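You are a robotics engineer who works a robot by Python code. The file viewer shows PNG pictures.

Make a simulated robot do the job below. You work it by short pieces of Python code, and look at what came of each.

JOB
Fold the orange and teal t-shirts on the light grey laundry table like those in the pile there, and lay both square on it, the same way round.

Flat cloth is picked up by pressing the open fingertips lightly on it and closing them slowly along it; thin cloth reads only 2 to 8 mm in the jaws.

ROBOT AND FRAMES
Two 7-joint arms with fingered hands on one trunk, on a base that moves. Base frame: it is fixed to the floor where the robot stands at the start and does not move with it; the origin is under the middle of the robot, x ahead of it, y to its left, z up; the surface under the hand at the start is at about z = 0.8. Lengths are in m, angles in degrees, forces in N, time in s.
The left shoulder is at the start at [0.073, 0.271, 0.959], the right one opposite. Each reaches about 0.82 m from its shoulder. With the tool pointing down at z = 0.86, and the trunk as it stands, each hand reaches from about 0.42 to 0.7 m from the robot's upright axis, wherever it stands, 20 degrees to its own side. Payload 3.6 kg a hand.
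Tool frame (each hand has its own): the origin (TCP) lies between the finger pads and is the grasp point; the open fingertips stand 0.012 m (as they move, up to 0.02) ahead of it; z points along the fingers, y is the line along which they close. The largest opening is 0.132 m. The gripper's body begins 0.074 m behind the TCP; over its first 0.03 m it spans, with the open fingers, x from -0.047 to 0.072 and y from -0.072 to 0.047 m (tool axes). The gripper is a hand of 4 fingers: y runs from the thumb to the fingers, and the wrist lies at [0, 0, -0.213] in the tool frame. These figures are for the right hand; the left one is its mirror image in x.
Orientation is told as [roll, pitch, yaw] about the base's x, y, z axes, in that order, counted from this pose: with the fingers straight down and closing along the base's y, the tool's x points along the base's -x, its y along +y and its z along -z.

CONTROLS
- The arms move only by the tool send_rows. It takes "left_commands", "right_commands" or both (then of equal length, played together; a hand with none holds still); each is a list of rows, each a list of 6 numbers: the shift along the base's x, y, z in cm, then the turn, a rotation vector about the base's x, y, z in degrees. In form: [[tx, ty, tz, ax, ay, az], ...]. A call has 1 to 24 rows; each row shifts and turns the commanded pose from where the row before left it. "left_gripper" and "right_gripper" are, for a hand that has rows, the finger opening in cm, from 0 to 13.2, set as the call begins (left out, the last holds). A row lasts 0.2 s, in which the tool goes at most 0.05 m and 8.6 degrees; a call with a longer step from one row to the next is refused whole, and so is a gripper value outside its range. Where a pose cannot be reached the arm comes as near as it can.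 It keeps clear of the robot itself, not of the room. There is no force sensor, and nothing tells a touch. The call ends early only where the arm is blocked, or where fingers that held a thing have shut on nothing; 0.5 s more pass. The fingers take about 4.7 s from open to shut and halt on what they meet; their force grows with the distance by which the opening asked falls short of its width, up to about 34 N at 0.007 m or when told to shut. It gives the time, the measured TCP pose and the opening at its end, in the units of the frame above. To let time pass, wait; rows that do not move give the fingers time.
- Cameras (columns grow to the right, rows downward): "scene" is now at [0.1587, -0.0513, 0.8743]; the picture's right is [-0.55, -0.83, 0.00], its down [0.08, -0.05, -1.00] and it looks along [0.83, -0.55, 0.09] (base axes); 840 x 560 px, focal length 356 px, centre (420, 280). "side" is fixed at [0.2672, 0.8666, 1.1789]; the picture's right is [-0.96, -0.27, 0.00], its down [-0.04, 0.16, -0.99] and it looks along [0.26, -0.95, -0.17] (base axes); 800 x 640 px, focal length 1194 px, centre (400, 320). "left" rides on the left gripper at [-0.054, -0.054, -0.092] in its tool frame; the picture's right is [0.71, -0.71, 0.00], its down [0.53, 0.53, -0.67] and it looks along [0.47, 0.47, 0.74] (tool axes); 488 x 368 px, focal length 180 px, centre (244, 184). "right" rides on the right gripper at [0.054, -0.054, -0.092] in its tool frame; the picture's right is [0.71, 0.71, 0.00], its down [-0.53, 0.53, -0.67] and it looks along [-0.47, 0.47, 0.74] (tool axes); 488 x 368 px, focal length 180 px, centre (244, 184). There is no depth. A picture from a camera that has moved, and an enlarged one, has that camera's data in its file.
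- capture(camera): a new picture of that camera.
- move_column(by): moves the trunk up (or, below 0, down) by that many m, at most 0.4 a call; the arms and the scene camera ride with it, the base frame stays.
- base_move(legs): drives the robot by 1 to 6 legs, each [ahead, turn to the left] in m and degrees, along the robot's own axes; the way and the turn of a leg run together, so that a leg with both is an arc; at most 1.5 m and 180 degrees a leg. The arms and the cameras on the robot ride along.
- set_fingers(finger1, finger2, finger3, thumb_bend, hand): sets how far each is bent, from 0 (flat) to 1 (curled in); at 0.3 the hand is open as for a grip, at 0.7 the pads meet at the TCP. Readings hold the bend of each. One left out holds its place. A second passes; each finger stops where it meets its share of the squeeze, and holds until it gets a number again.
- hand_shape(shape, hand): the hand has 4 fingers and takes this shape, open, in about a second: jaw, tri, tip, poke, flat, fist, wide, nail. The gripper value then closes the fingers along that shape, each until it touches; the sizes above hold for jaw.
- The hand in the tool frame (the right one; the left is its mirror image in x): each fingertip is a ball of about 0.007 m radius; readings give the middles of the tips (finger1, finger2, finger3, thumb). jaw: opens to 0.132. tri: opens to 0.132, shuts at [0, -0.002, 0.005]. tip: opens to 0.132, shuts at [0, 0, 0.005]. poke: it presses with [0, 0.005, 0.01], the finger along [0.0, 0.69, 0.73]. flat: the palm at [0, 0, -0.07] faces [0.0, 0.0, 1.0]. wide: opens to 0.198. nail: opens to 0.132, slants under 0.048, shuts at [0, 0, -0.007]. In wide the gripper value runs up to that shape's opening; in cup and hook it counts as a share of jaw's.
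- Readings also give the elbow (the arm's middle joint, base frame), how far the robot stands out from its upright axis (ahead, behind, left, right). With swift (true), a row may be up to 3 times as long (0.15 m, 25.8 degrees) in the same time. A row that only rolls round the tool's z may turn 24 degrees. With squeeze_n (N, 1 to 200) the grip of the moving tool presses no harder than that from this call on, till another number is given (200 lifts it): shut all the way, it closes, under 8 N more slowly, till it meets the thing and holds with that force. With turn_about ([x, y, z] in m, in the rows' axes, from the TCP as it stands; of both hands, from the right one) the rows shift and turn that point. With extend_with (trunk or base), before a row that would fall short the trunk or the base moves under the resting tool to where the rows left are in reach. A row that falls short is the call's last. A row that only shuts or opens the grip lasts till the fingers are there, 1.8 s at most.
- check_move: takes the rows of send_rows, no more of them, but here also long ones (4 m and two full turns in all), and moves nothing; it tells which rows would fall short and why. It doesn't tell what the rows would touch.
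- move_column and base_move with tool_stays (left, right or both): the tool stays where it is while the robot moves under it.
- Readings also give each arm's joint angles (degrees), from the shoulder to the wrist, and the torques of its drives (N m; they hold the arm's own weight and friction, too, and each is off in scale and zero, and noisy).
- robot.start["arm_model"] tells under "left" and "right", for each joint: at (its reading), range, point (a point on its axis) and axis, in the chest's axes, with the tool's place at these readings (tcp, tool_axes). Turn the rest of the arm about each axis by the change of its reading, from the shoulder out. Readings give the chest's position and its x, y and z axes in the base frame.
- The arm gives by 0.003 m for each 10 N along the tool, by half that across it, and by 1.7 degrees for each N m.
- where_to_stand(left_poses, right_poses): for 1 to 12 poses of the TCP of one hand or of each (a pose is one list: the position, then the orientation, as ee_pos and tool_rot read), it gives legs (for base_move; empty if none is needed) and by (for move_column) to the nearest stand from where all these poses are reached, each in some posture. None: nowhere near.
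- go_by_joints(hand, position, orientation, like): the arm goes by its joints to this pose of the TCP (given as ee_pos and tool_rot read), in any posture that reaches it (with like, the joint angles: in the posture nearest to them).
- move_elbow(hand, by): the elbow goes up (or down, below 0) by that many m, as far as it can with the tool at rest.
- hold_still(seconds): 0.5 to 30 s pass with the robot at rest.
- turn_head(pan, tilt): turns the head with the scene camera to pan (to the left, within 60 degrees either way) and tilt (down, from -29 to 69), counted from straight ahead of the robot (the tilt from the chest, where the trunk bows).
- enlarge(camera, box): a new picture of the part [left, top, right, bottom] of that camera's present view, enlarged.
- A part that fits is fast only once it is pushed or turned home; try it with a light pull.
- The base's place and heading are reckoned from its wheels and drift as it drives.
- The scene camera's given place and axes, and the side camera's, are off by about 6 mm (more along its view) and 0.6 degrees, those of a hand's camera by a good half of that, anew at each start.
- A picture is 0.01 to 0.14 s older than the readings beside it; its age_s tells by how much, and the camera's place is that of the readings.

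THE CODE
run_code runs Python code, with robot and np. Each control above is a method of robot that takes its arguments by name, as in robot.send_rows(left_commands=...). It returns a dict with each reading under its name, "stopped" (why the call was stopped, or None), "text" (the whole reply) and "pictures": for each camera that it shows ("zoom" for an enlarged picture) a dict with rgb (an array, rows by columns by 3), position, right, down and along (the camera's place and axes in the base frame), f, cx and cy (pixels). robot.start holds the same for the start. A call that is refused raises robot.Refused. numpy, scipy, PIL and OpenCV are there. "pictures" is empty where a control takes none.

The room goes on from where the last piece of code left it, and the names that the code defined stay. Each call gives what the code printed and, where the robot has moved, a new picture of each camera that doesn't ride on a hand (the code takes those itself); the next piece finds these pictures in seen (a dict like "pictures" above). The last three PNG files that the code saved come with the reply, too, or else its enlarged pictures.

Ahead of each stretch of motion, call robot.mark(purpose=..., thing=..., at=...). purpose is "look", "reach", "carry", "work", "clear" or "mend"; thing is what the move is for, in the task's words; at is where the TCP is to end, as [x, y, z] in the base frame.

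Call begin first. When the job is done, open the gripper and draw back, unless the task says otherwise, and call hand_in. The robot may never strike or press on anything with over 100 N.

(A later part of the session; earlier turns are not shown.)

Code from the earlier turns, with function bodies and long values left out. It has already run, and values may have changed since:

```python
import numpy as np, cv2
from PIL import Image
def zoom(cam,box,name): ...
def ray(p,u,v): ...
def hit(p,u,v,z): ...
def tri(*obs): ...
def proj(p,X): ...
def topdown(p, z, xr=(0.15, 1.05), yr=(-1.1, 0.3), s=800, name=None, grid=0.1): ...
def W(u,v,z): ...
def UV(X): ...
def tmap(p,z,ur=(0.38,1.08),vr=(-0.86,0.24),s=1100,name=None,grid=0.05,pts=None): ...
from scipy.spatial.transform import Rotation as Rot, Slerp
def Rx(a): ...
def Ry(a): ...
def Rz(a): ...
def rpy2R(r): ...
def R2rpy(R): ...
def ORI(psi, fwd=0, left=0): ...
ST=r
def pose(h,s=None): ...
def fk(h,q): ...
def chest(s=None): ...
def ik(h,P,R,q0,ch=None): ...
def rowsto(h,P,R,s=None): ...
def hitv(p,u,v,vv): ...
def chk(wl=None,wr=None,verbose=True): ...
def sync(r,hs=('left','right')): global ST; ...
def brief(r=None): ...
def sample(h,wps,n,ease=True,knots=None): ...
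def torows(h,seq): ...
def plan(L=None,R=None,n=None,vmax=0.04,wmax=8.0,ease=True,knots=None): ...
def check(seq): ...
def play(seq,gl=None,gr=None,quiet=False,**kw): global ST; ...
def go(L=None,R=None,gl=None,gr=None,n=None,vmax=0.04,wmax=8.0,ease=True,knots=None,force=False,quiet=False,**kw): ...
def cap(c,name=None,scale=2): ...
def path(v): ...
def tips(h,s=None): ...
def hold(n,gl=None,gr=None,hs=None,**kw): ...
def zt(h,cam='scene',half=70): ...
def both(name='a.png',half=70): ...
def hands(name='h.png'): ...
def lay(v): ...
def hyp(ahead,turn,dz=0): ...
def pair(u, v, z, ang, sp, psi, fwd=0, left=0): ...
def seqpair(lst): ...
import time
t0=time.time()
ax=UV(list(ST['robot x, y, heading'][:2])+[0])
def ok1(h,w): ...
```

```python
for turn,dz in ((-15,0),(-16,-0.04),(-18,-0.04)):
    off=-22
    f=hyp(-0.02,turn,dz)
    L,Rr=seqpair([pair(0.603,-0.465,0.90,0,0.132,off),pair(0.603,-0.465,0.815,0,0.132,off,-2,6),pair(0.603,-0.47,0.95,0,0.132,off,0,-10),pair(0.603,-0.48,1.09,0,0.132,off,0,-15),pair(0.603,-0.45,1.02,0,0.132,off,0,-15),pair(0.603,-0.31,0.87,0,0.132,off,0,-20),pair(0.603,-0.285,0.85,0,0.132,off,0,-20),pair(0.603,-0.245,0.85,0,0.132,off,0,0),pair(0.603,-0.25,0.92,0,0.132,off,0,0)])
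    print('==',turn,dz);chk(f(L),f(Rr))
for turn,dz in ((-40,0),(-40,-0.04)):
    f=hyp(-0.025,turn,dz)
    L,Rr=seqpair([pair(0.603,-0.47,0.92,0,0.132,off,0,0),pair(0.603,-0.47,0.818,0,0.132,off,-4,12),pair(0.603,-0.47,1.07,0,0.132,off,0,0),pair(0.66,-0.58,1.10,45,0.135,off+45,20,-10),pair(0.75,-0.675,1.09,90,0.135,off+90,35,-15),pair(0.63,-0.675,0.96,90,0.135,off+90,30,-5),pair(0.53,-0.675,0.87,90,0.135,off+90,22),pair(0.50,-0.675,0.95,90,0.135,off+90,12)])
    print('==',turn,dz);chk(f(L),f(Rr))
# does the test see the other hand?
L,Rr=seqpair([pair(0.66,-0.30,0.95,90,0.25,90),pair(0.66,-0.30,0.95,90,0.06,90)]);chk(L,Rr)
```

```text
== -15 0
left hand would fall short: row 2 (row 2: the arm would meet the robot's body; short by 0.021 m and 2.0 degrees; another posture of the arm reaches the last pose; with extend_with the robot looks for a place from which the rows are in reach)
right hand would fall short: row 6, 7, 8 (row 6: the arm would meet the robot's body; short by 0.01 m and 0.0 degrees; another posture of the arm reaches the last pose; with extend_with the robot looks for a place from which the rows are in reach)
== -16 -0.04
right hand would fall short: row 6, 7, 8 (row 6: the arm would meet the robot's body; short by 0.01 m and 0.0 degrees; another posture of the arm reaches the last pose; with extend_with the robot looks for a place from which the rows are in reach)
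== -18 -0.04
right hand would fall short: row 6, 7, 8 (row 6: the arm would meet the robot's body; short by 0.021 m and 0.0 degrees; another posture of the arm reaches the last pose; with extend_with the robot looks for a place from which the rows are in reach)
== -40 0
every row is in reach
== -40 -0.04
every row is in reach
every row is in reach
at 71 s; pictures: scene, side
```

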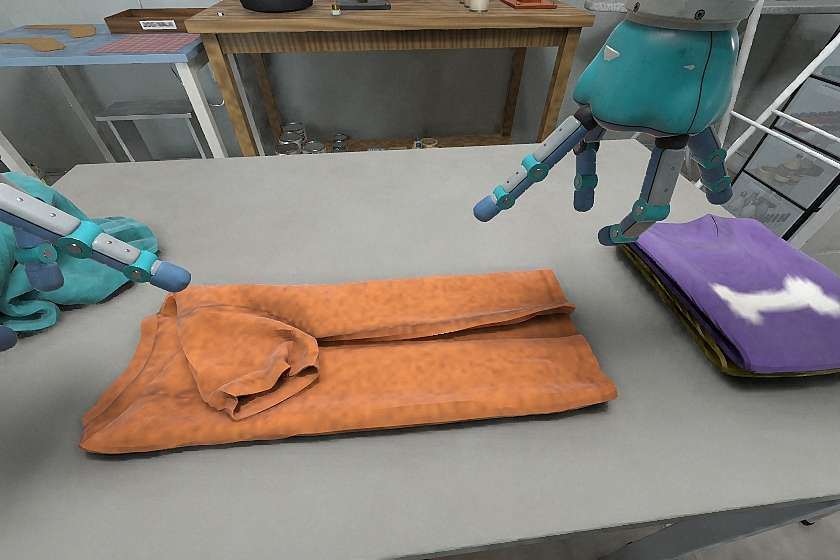

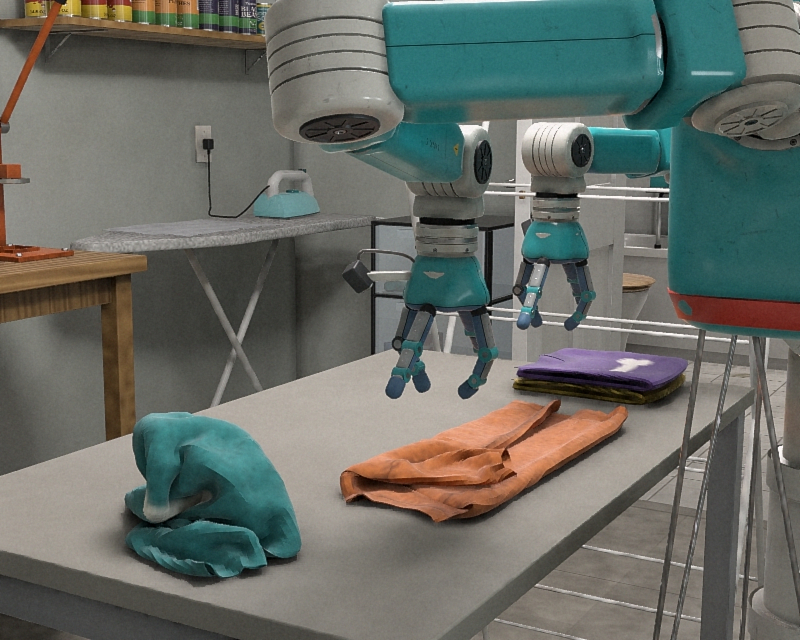

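```python
def caps(h,P,R):
    m=1 if h=='right' else -1
    S=[([0,0,-0.095],[0,0,-0.11],0.047),([0,0,-0.12],[0,0,-0.213],0.038),([0,0,-0.213],[0,0,-0.213],0.058),([0.062*m,-0.062,-0.1],[0.062*m,-0.062,-0.1],0.024)]
    for s in (1,-1):
        S+=[([0.033*s,0,-0.074],[0.096*s,0,-0.01],0.010),([0.033*s,0,-0.074],[0.075*s,0,0.004],0.010),([0,0.033*s,-0.074],[0,0.05*s,-0.032],0.011),([0,0.05*s,-0.032],[0,0.015*s,0.005],0.010)]
    pts=[];rad=[]
    for a,b,r_ in S:
        for t in np.linspace(0,1,7): pts.append(P+R@(np.array(a)*(1-t)+np.array(b)*t));rad.append(r_)
    return np.array(pts),np.array(rad)
def gap(l,r):
    a,ra=caps('left',*l);b,rb=caps('right',*r)
    return (np.linalg.norm(a[:,None]-b[None],axis=2)-ra[:,None]-rb[None]).min()
def go2(L,R,**kw):
    pk={k:kw[k] for k in ('n','vmax','wmax','ease','knots') if k in kw}
    seq=plan(L,R,**pk);g=min(gap(a,b) for a,b in zip(seq['left'],seq['right']))
    if g<kw.pop('mingap',0.004): raise RuntimeError(f'hands too close {g:.3f}')
    print('hand gap',round(g,3));return go(L,R,**kw)
for off in (-22,-26,-30): print(off,gap(*pair(0.603,-0.463,0.82,0,0.132,off)))
robot.mark(purpose="reach",thing="orange t-shirt",at=W(0.536,-0.463,0.818).tolist())
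r=robot.base_move(legs=[[-0.02,-14]]);sync(r);print(r['stopped'],r['robot x, y, heading']);brief()
p=cap('scene');tmap(p,0.806,name='a.png');
```

```text
-22 0.01022122686753803
-26 0.010837396257177107
-30 0.011794087370853723
None [0.1379, -0.3333, -28.4]
t 72.0 stopped None chest [ 0.221 -0.284  1.217]
  left [ 0.5822 -0.1487  0.93  ] err mm [0. 0. 0.] rpy [-0.2, -0.2, 61.7] w 0.0314 q [72.0, 62.1, -83.7, 131.7, -103.4, 76.5, 85.8] tau [11.09, 4.7, 3.83, 0.95, -0.11, -0.04, 0.08]
  right [ 0.5495 -0.5412  0.9298] err mm [0. 0. 0.] rpy [-0.1, 0.0, 61.4] w 0.0309 q [61.0, 48.1, -65.0, 116.2, 74.1, -91.3, -102.5] tau [12.52, 3.47, 5.76, 1.21, 0.0, -0.07, -0.01]
at 72 s; pictures: scene, side, a.png
```

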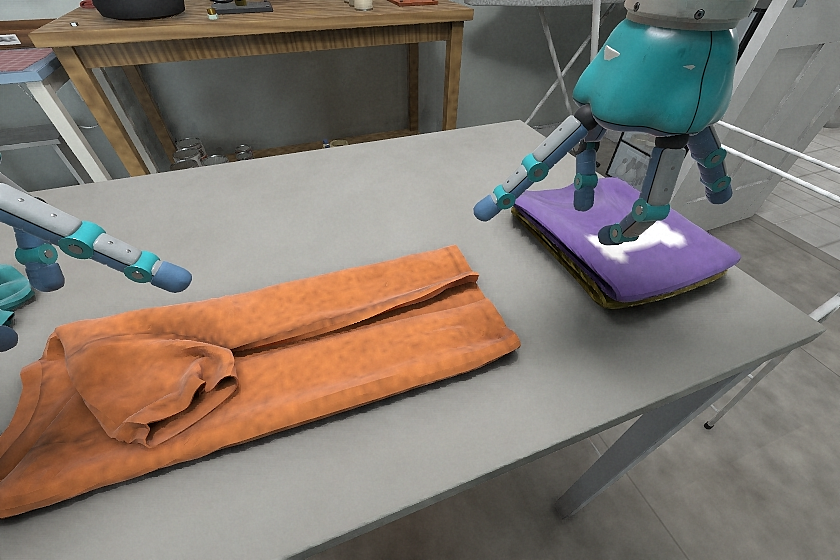

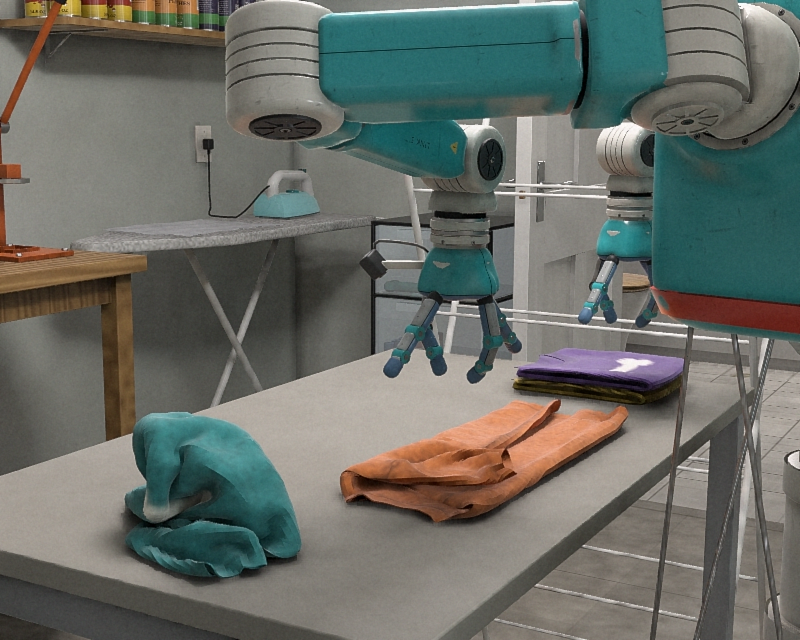

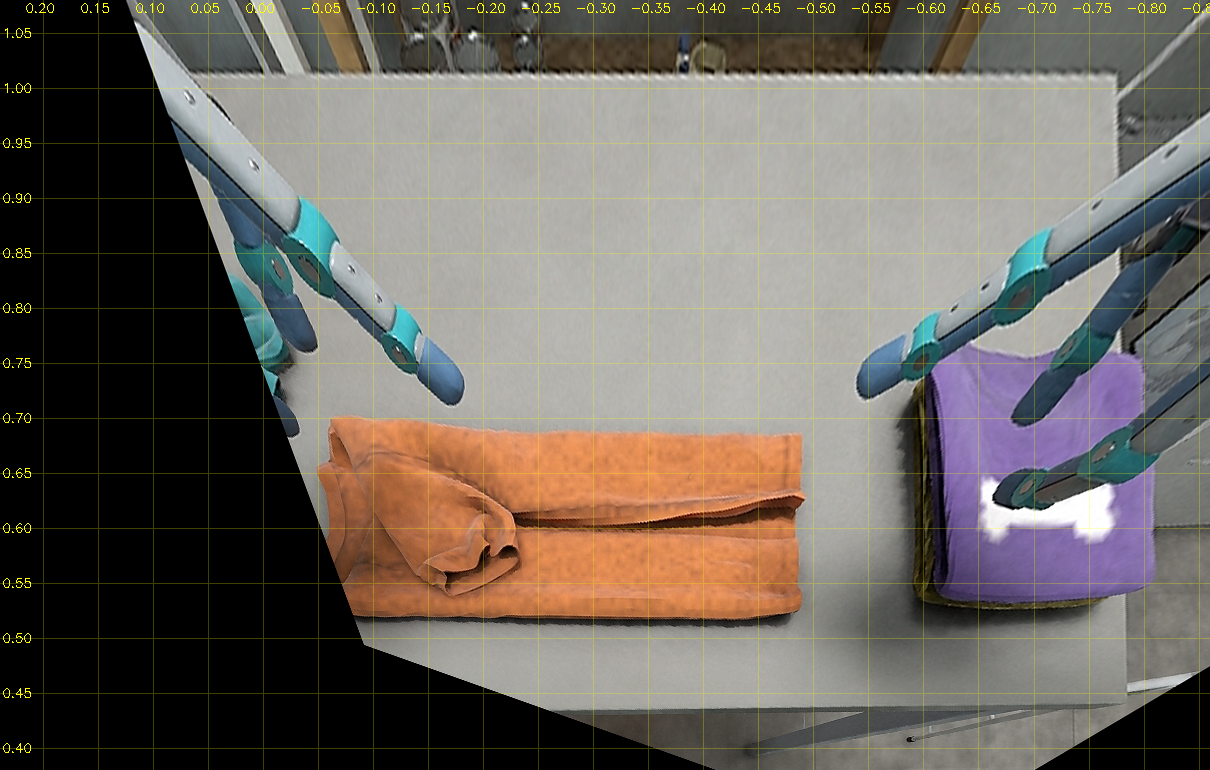

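```python
OFF=-24
go2([(W(0.66,-0.27,0.92),ORI(15)),(W(0.669,-0.40,0.89),ORI(OFF,-1)),(W(0.667,-0.460,0.862),ORI(OFF,-2))],
    [(W(0.54,-0.50,0.92),ORI(10)),(W(0.534,-0.47,0.89),ORI(OFF,1)),(W(0.535,-0.460,0.862),ORI(OFF,2))],gl=3.6,gr=3.6,knots=[8,13,16])
hl,hr=hands()
def tp(u,v,psi,r): 
    d=np.array([-np.sin(np.radians(psi)),np.cos(np.radians(psi))])*r;return [(u+d[0],v+d[1]),(u-d[0],v-d[1])]
pts=tp(0.667,-0.46,OFF,0.025)+tp(0.535,-0.46,OFF,0.025)
a=tmap(hl,0.808,ur=(0.48,0.75),vr=(-0.58,-0.33),s=2200,grid=0.05,pts=pts);b=tmap(hr,0.808,ur=(0.48,0.75),vr=(-0.58,-0.33),s=2200,grid=0.05,pts=pts)
Image.fromarray(np.hstack([a,b])).save('a.png')
```

```text
hand gap 0.011
t 76.9 stopped None chest [ 0.221 -0.284  1.217]
  left [ 0.667  -0.4596  0.8622] err mm [-0.   0.4  0.2] rpy [-0.7, 2.1, -39.3] w 0.0365 q [81.7, -2.7, -84.2, 41.7, -91.6, 75.4, -41.1] tau [14.89, 3.03, 2.2, -0.27, -0.1, -0.06, 0.07]
  right [ 0.5353 -0.4595  0.8617] err mm [ 0.3  0.5 -0.3] rpy [0.8, -1.6, -39.0] w 0.035 q [51.5, 31.3, -66.2, 112.1, 57.2, -95.2, 4.0] tau [11.15, 2.37, 5.38, 2.56, 0.09, -0.05, -0.06]
at 77 s; pictures: scene, side, h.png, a.png
```

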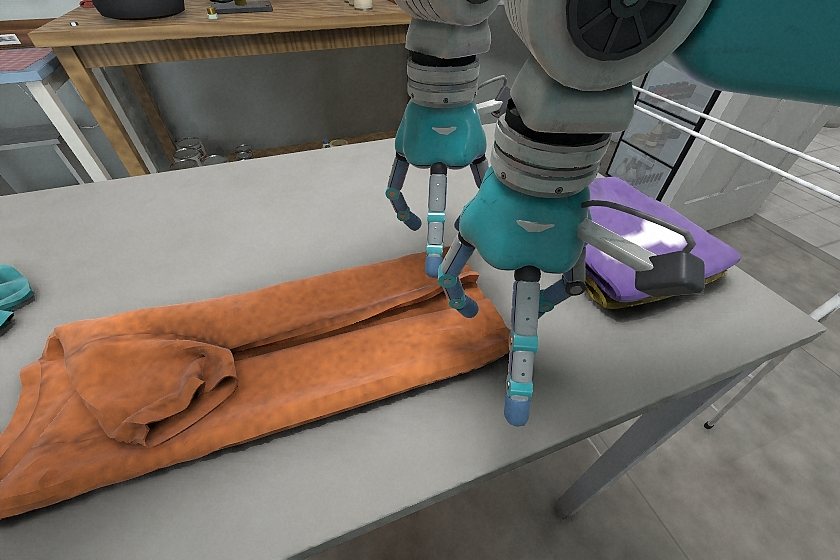

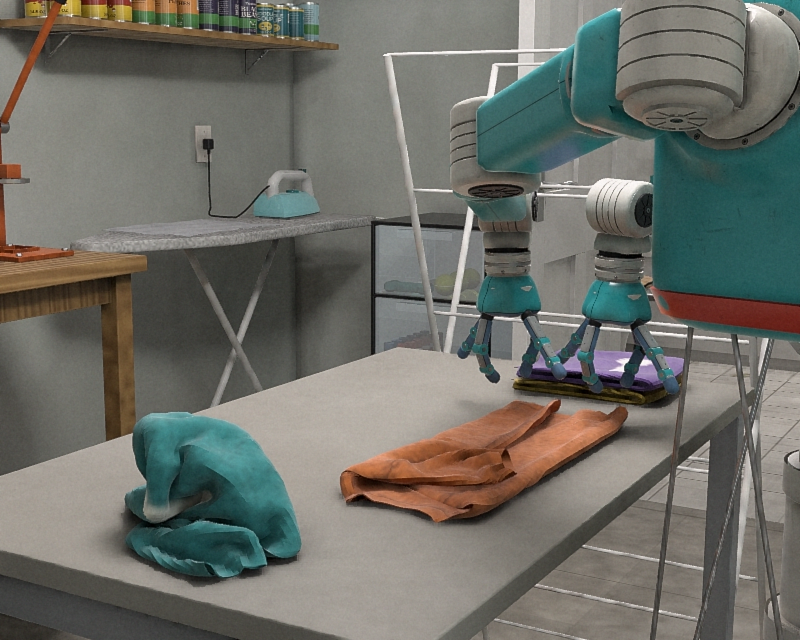

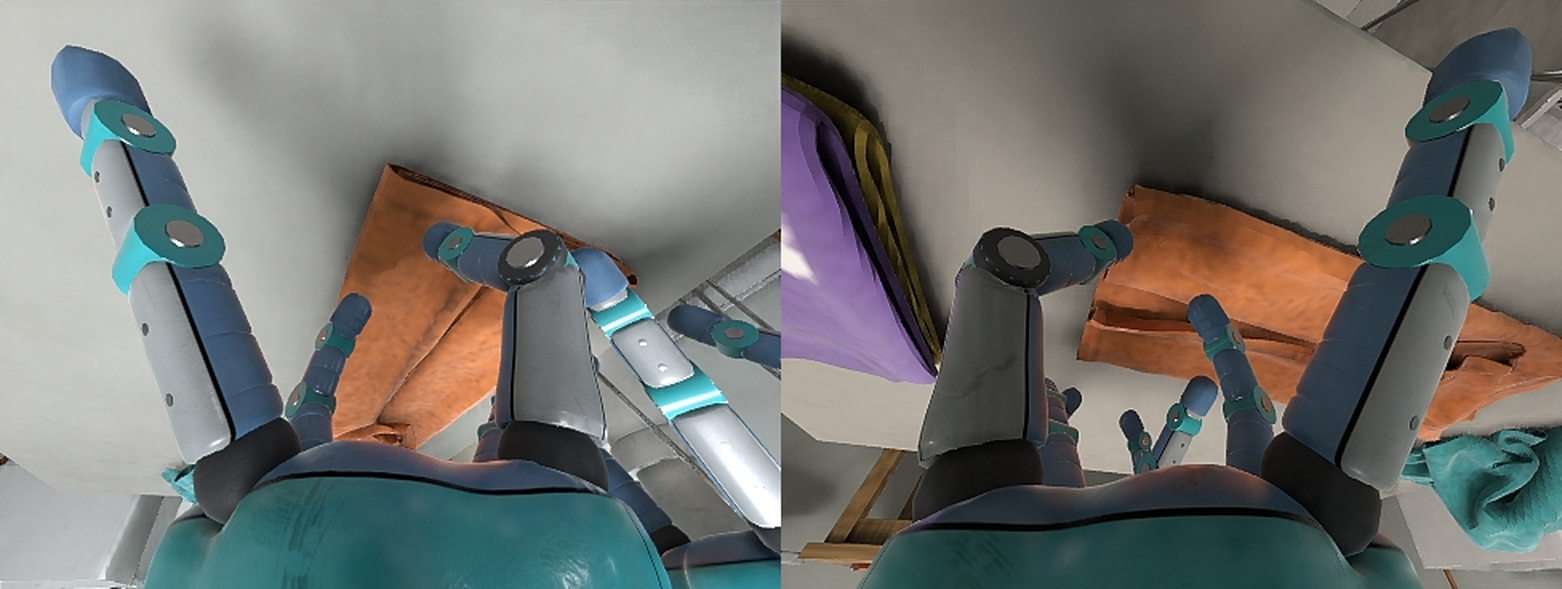

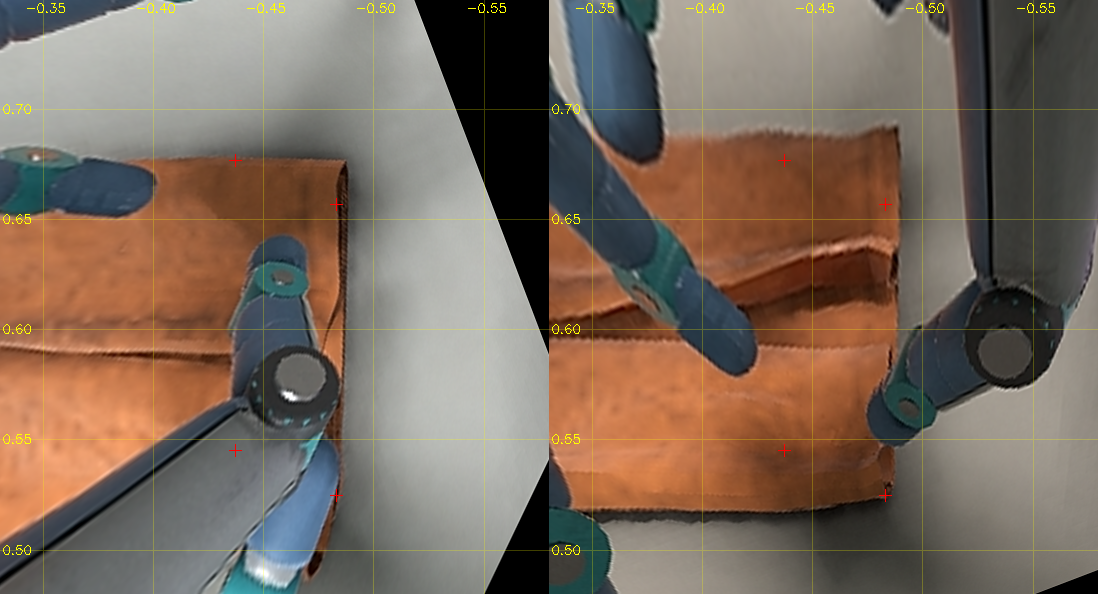

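```python
go2([(W(0.661,-0.460,0.8135),ORI(OFF,-2))],[(W(0.534,-0.460,0.812),ORI(OFF,2))],vmax=0.015,mingap=0.003)
print(ST['left_fingertips'],ST['right_fingertips'])
hands();zoom('side',[470,360,660,450],'b.png');
```

```text
hand gap 0.006
NOT MOVED: left hand would fall short: row 5 (row 5: the arm would meet the robot's body; short by 0.006 m and 0.0 degrees; the last pose is in reach with the trunk moved by -0.15 m; with extend_with the robot looks for a place from which the rows are in reach)
Traceback (most recent call last):
  File "code34", line 2, in <module>
    go2([(W(0.661,-0.460,0.8135),ORI(OFF,-2))],[(W(0.534,-0.460,0.812),ORI(OFF,2))],vmax=0.015,mingap=0.003)
    ~~~^^^^^^^^^^^^^^^^^^^^^^^^^^^^^^^^^^^^^^^^^^^^^^^^^^^^^^^^^^^^^^^^^^^^^^^^^^^^^^^^^^^^^^^^^^^^^^^^^^^^^
  File "code32", line 18, in go2
    print('hand gap',round(g,3));return go(L,R,**kw)
                                        ~~^^^^^^^^^^
  File "code11", line 56, in go
    print('NOT MOVED:',t);raise RuntimeError('reach')
                          ^^^^^^^^^^^^^^^^^^^^^^^^^^^
RuntimeError: reach
at 77 s; pictures: scene, side
```

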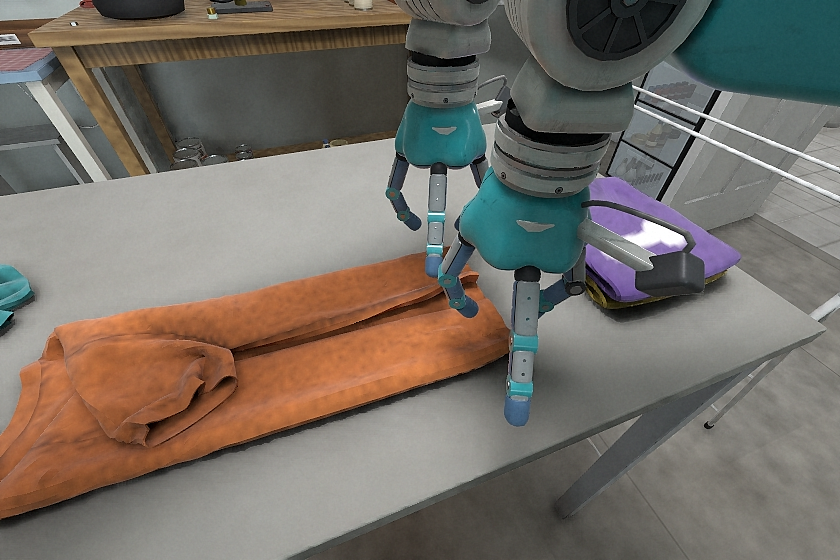

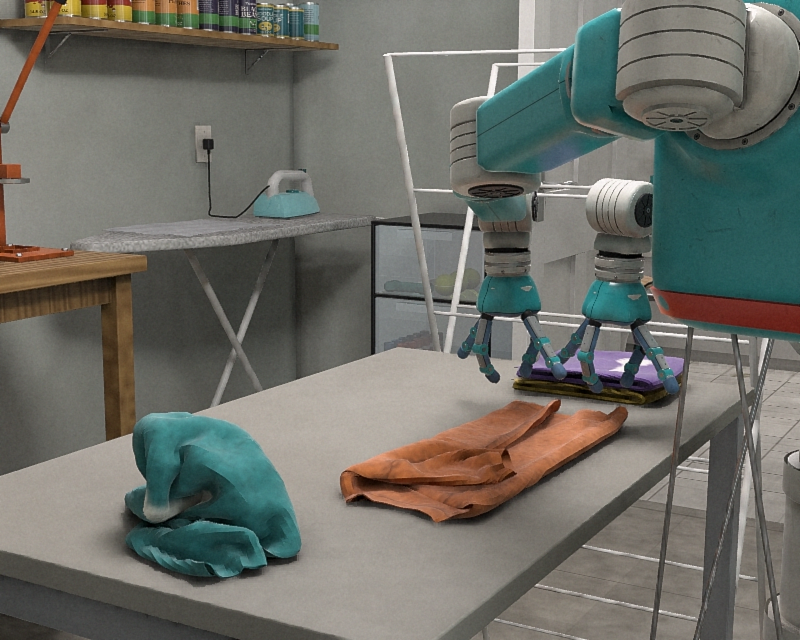

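```python
r=robot.move_column(by=-0.03);sync(r);brief()
go2([(W(0.661,-0.460,0.8135),ORI(OFF,-2))],[(W(0.534,-0.460,0.812),ORI(OFF,2))],vmax=0.012,mingap=0.003)
print(ST['left_fingertips'],ST['right_fingertips'])
hands();zoom('side',[470,360,660,450],'b.png');
```

```text
t 77.9 stopped None chest [ 0.222 -0.285  1.187]
  left [ 0.6679 -0.4601  0.8325] err mm [0. 0. 0.] rpy [-0.7, 2.1, -39.2] w 0.0365 q [83.9, -2.5, -88.5, 42.0, -86.8, 73.3, -40.8] tau [15.27, 2.71, 3.18, -0.73, -0.02, 0.02, -0.03]
  right [ 0.5348 -0.4603  0.8325] err mm [0. 0. 0.] rpy [0.8, -1.6, -39.0] w 0.035 q [51.1, 31.2, -65.5, 112.5, 56.8, -95.9, 3.8] tau [10.72, 1.38, 4.96, 2.17, -0.02, 0.05, -0.07]
hand gap 0.006
t 79.0 stopped None chest [ 0.222 -0.285  1.187]
  left [ 0.6605 -0.4605  0.8161] err mm [-0.5 -0.5  2.6] rpy [-0.8, 1.5, -38.7] w 0.0369 q [82.4, -3.1, -89.7, 42.4, -88.1, 71.4, -39.1] tau [11.68, 1.96, 1.32, -0.54, 0.02, 0.0, 0.03]
  right [ 0.5343 -0.4599  0.8127] err mm [0.3 0.1 0.7] rpy [0.8, -2.2, -39.0] w 0.0355 q [49.6, 30.8, -67.3, 110.8, 54.0, -93.7, 3.0] tau [9.86, 1.87, 4.2, 2.22, 0.11, -0.1, -0.03]
[[-0.0965, -0.0004, -0.0089], [-0.0002, 0.0244, 0.0053], [0.0953, 0.0003, -0.0079], [-0.0002, -0.0234, 0.0046]] [[0.0963, -0.0005, -0.0106], [0.0001, 0.0239, 0.0049], [-0.0936, -0.0003, -0.0067], [-0.0008, -0.0234, 0.005]]
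at 79 s; pictures: scene, side, h.png, b.png
```

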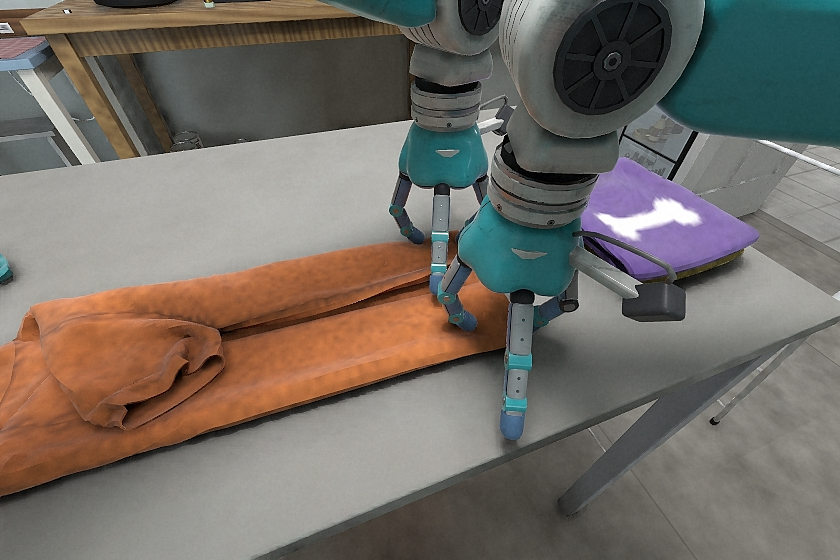

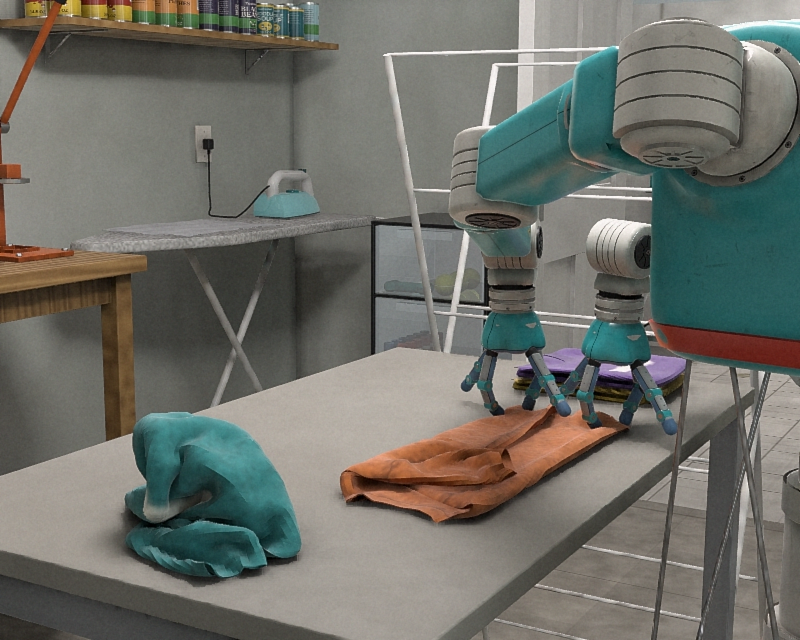

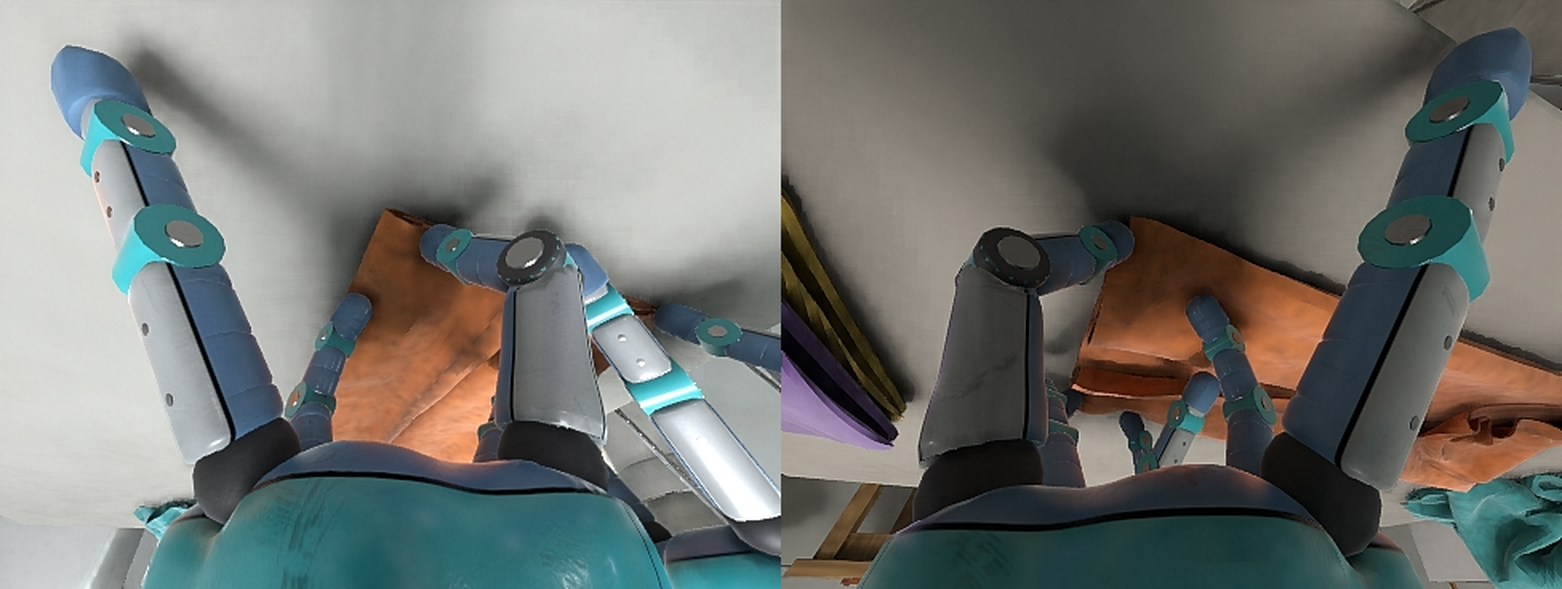

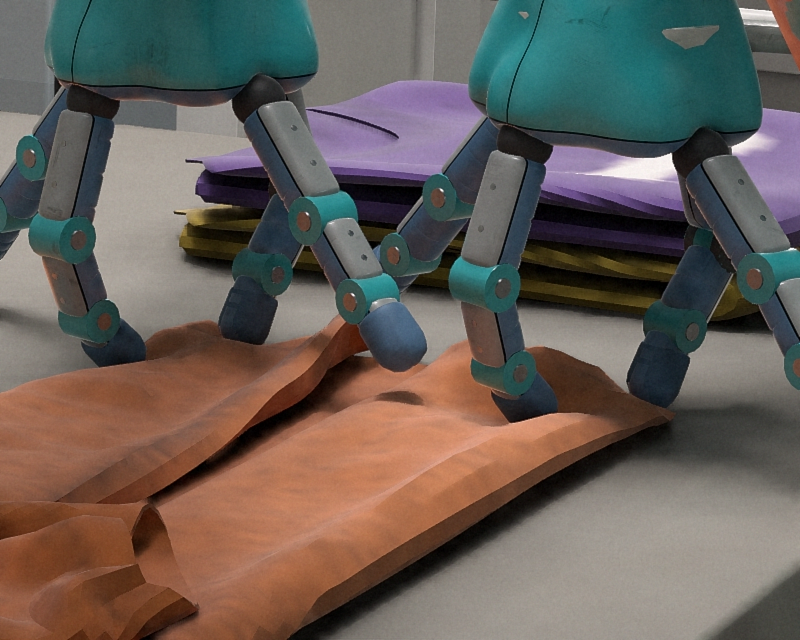

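```python
go2([(W(0.663,-0.445,0.8132),ORI(OFF,-2))],[(W(0.536,-0.445,0.8105),ORI(OFF,2))],gl=0,gr=0,n=7,ease=False,quiet=True,mingap=0.003)
hold(1,0,0)
a=robot.enlarge(camera='left',box=[170,110,330,230])['pictures']['zoom']['rgb'];b=robot.enlarge(camera='right',box=[160,110,320,230])['pictures']['zoom']['rgb']
Image.fromarray(np.hstack([a,b])).resize((1464,552),Image.LANCZOS).save('a.png');zoom('side',[470,360,660,450],'b.png');
```

```text
hand gap 0.005
t 81.9 stopped None chest [ 0.222 -0.285  1.187]
  left [ 0.6618 -0.4462  0.8173] err mm [-1.2 -1.2  4.1] rpy [-1.0, 1.4, -38.8] w 0.0 q [82.2, 1.2, -90.2, 49.3, -88.7, 70.7, -36.5] tau [11.34, 2.74, 0.71, -0.07, -0.16, 0.21, -0.01]
  right [ 0.5364 -0.4448  0.8126] err mm [0.4 0.2 2.1] rpy [0.9, -2.3, -39.0] w 0.0 q [50.3, 28.1, -67.8, 109.3, 53.5, -94.2, 4.1] tau [9.17, 1.0, 3.54, 2.0, 0.26, 0.08, -0.04]
at 82 s; pictures: scene, side, a.png, b.png
```

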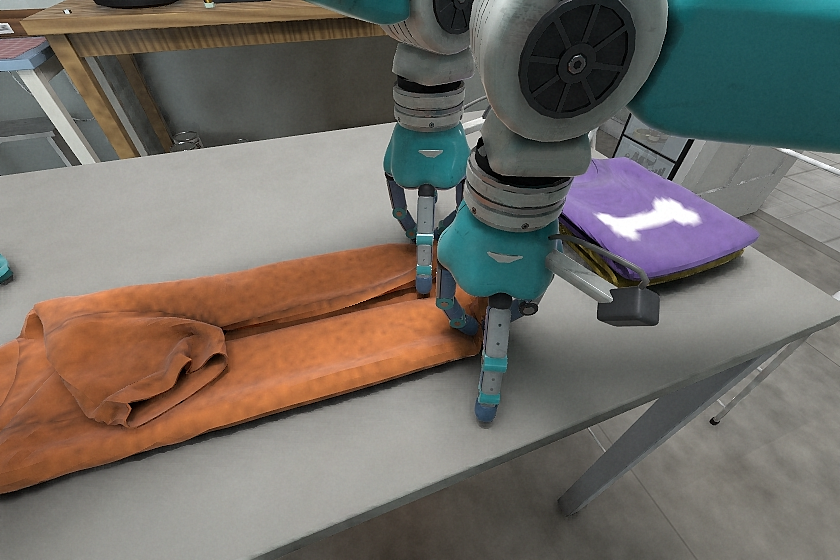

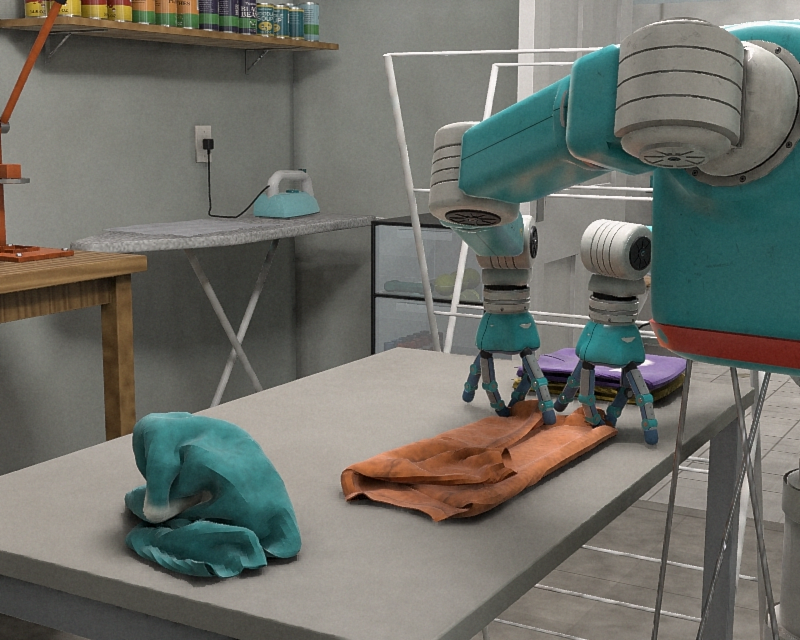

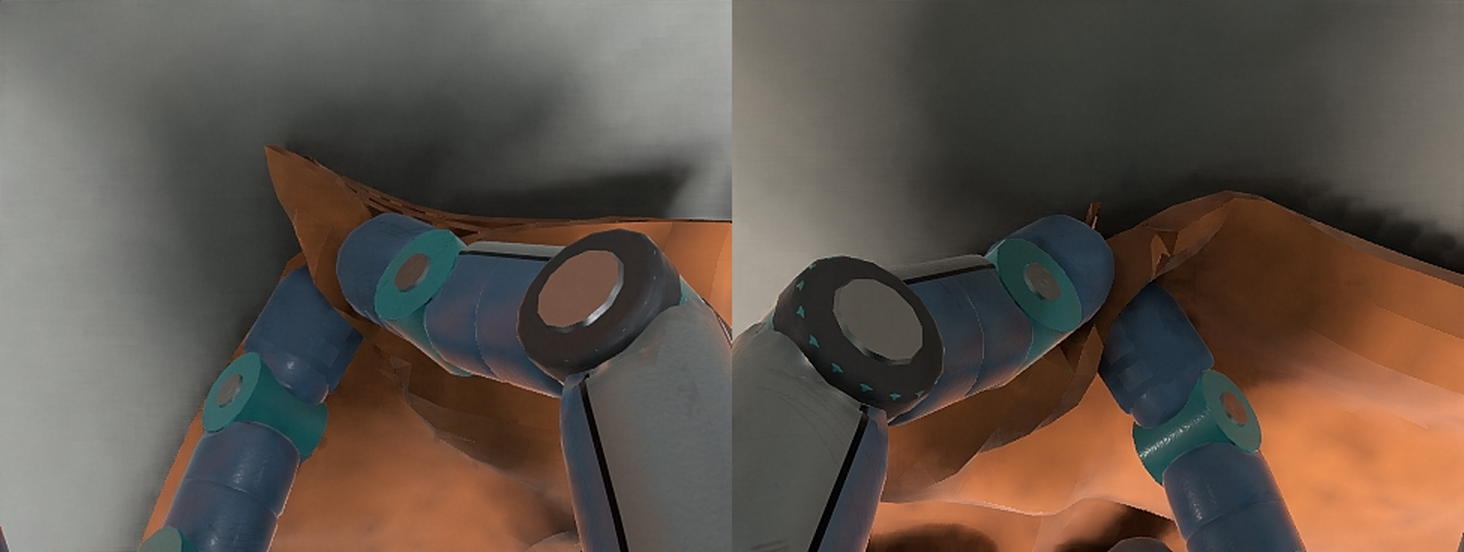

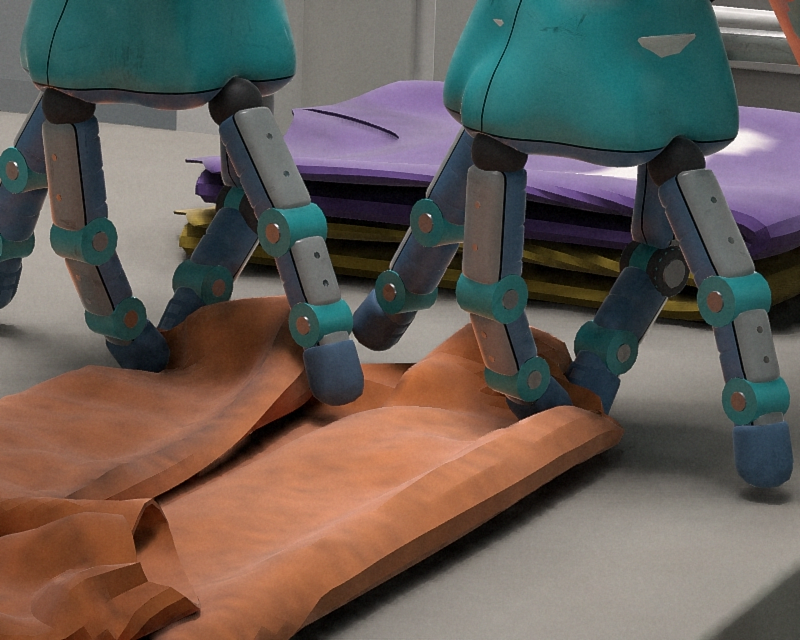

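```python
robot.mark(purpose="work",thing="orange t-shirt",at=W(0.535,-0.28,0.85).tolist())
go2([(W(0.664,-0.447,0.85),ORI(OFF,-2,-2)),(W(0.666,-0.48,0.96),ORI(OFF,-2,-12)),(W(0.666,-0.485,1.06),ORI(OFF,-2,-15))],
    [(W(0.536,-0.447,0.85),ORI(OFF,2,-2)),(W(0.537,-0.48,0.96),ORI(OFF,2,-12)),(W(0.537,-0.485,1.06),ORI(OFF,2,-15))],vmax=0.025,mingap=0.003)
hands();p=cap('scene');tmap(p,0.806,name='a.png');
```

```text
hand gap 0.005
t 85.3 stopped None chest [ 0.223 -0.285  1.187]
  left [ 0.6654 -0.4849  1.0599] err mm [-0.6  0.1 -0.1] rpy [-14.6, -4.1, -38.1] w 0.0 q [99.8, 16.0, -73.7, 66.0, -78.5, 77.4, -30.3] tau [15.89, 5.04, 4.65, -0.79, 0.05, -0.24, 0.01]
  right [ 0.5375 -0.4849  1.0598] err mm [ 0.5  0.1 -0.2] rpy [-12.7, -7.8, -38.2] w 0.0 q [98.7, 41.6, -75.4, 117.3, 99.0, -99.6, 16.0] tau [12.04, 3.06, 5.68, -1.11, 0.01, -0.32, -0.06]
at 86 s; pictures: scene, side, h.png, a.png
```

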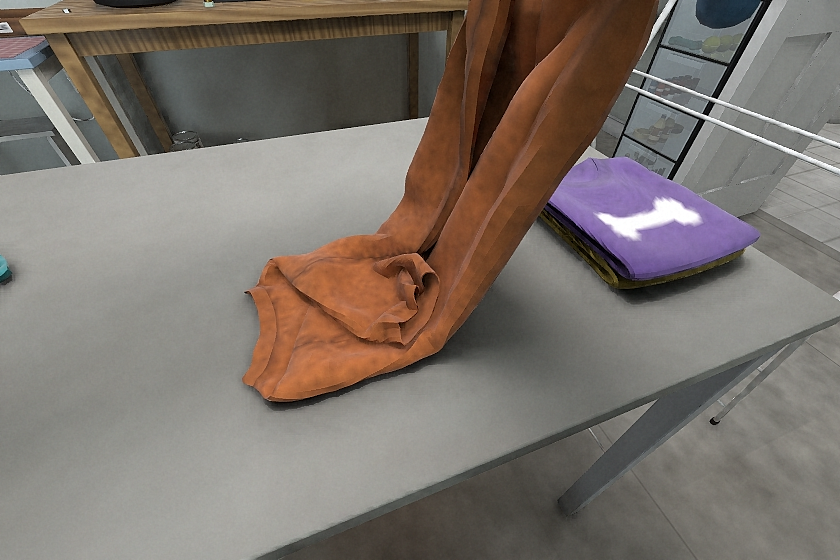

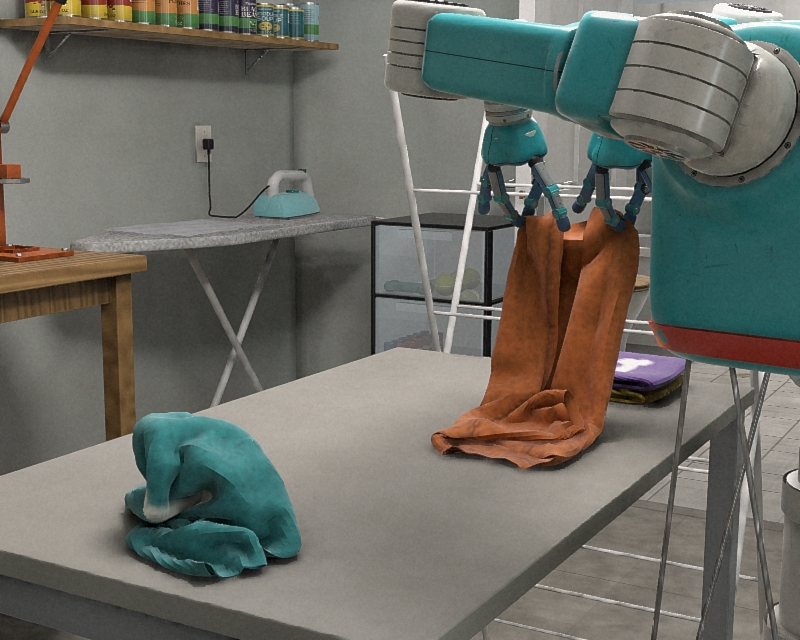

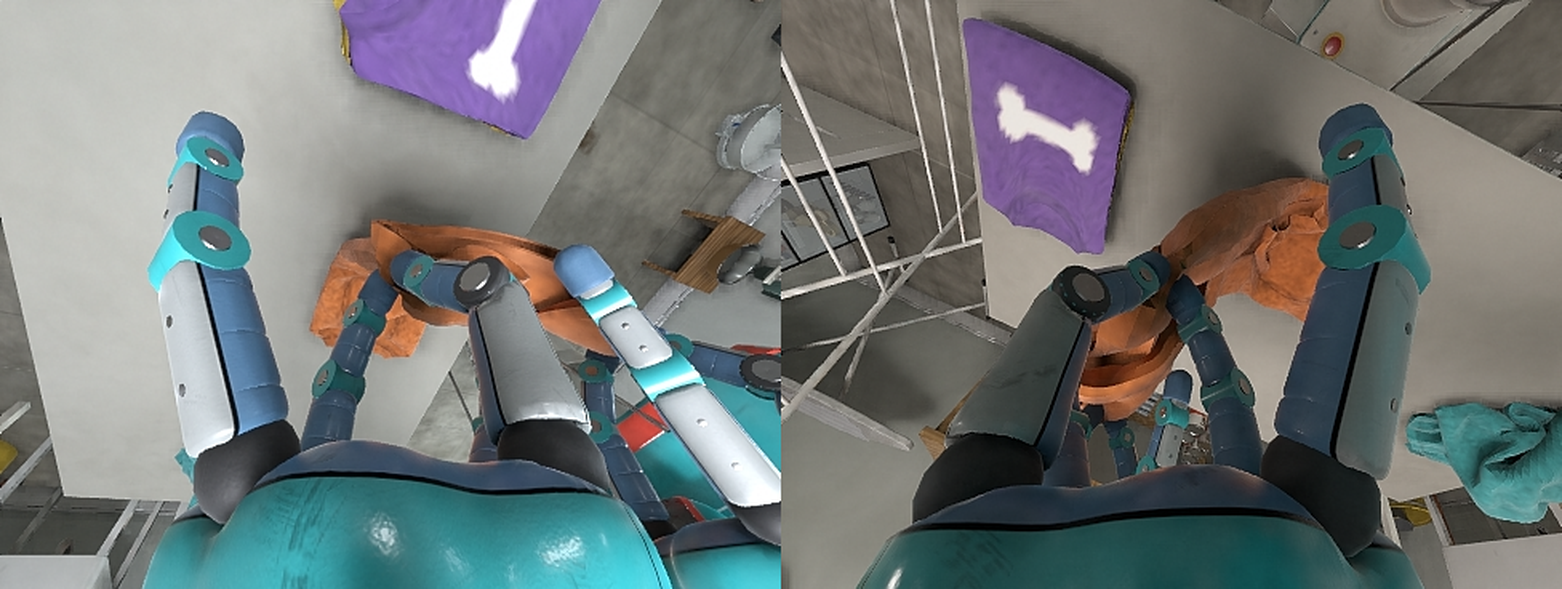

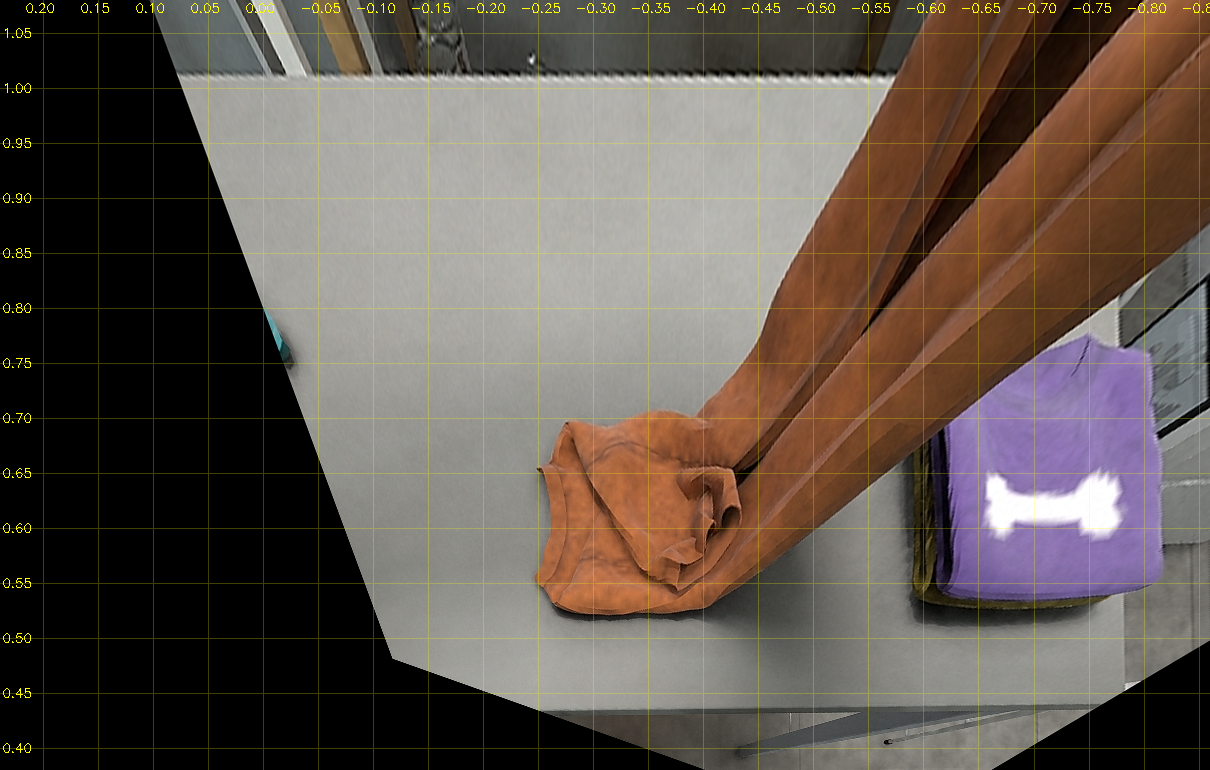

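```python
def hf(u,o,tl): return [(W(u,-0.492,1.0),ORI(OFF,o,-15)),(W(u,-0.465,0.975),ORI(OFF,o,-15)),(W(u,-0.40,0.955),ORI(OFF,o,-15)),(W(u,-0.325,0.905),ORI(OFF,o,tl)),(W(u,-0.280,0.85),ORI(OFF,o,tl))]
for tl in (-25,-18,-12,-6):
    seq=plan(hf(0.667,-2,tl),hf(0.538,2,tl),vmax=0.025);t=check(seq);print(tl,t[:150])
    if 'every row' in t: break
go2(hf(0.667,-2,tl),hf(0.538,2,tl),vmax=0.025,mingap=0.003)
hands();p=cap('scene');tmap(p,0.815,name='a.png');
```

```text
-25 right hand would fall short: row 14, 16, 17 (row 14: the arm would meet the robot's body; short by 0.019 m and 0.0 degrees; the last pose is in reach 
-18 right hand would fall short: row 17 (row 17: the arm would meet the robot's body; short by 0.011 m and 0.0 degrees; the last pose is in reach with the
-12 every row is in reach
hand gap 0.007
t 89.6 stopped None chest [ 0.223 -0.285  1.187]
  left [ 0.666  -0.2807  0.8494] err mm [-1.  -0.7 -0.6] rpy [-12.2, -3.0, -38.2] w 0.0 q [74.6, 43.0, -87.6, 99.8, -97.4, 59.1, -27.9] tau [14.32, 3.82, 4.94, 0.38, 0.03, -0.11, 0.02]
  right [ 0.5384 -0.2799  0.849 ] err mm [ 0.4  0.1 -1. ] rpy [-10.2, -7.0, -38.6] w 0.0 q [85.9, -2.8, -90.1, 82.3, 78.9, -86.3, 24.2] tau [11.36, 1.79, 5.48, 0.42, -0.02, -0.1, -0.07]
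at 90 s; pictures: scene, side, h.png, a.png
```

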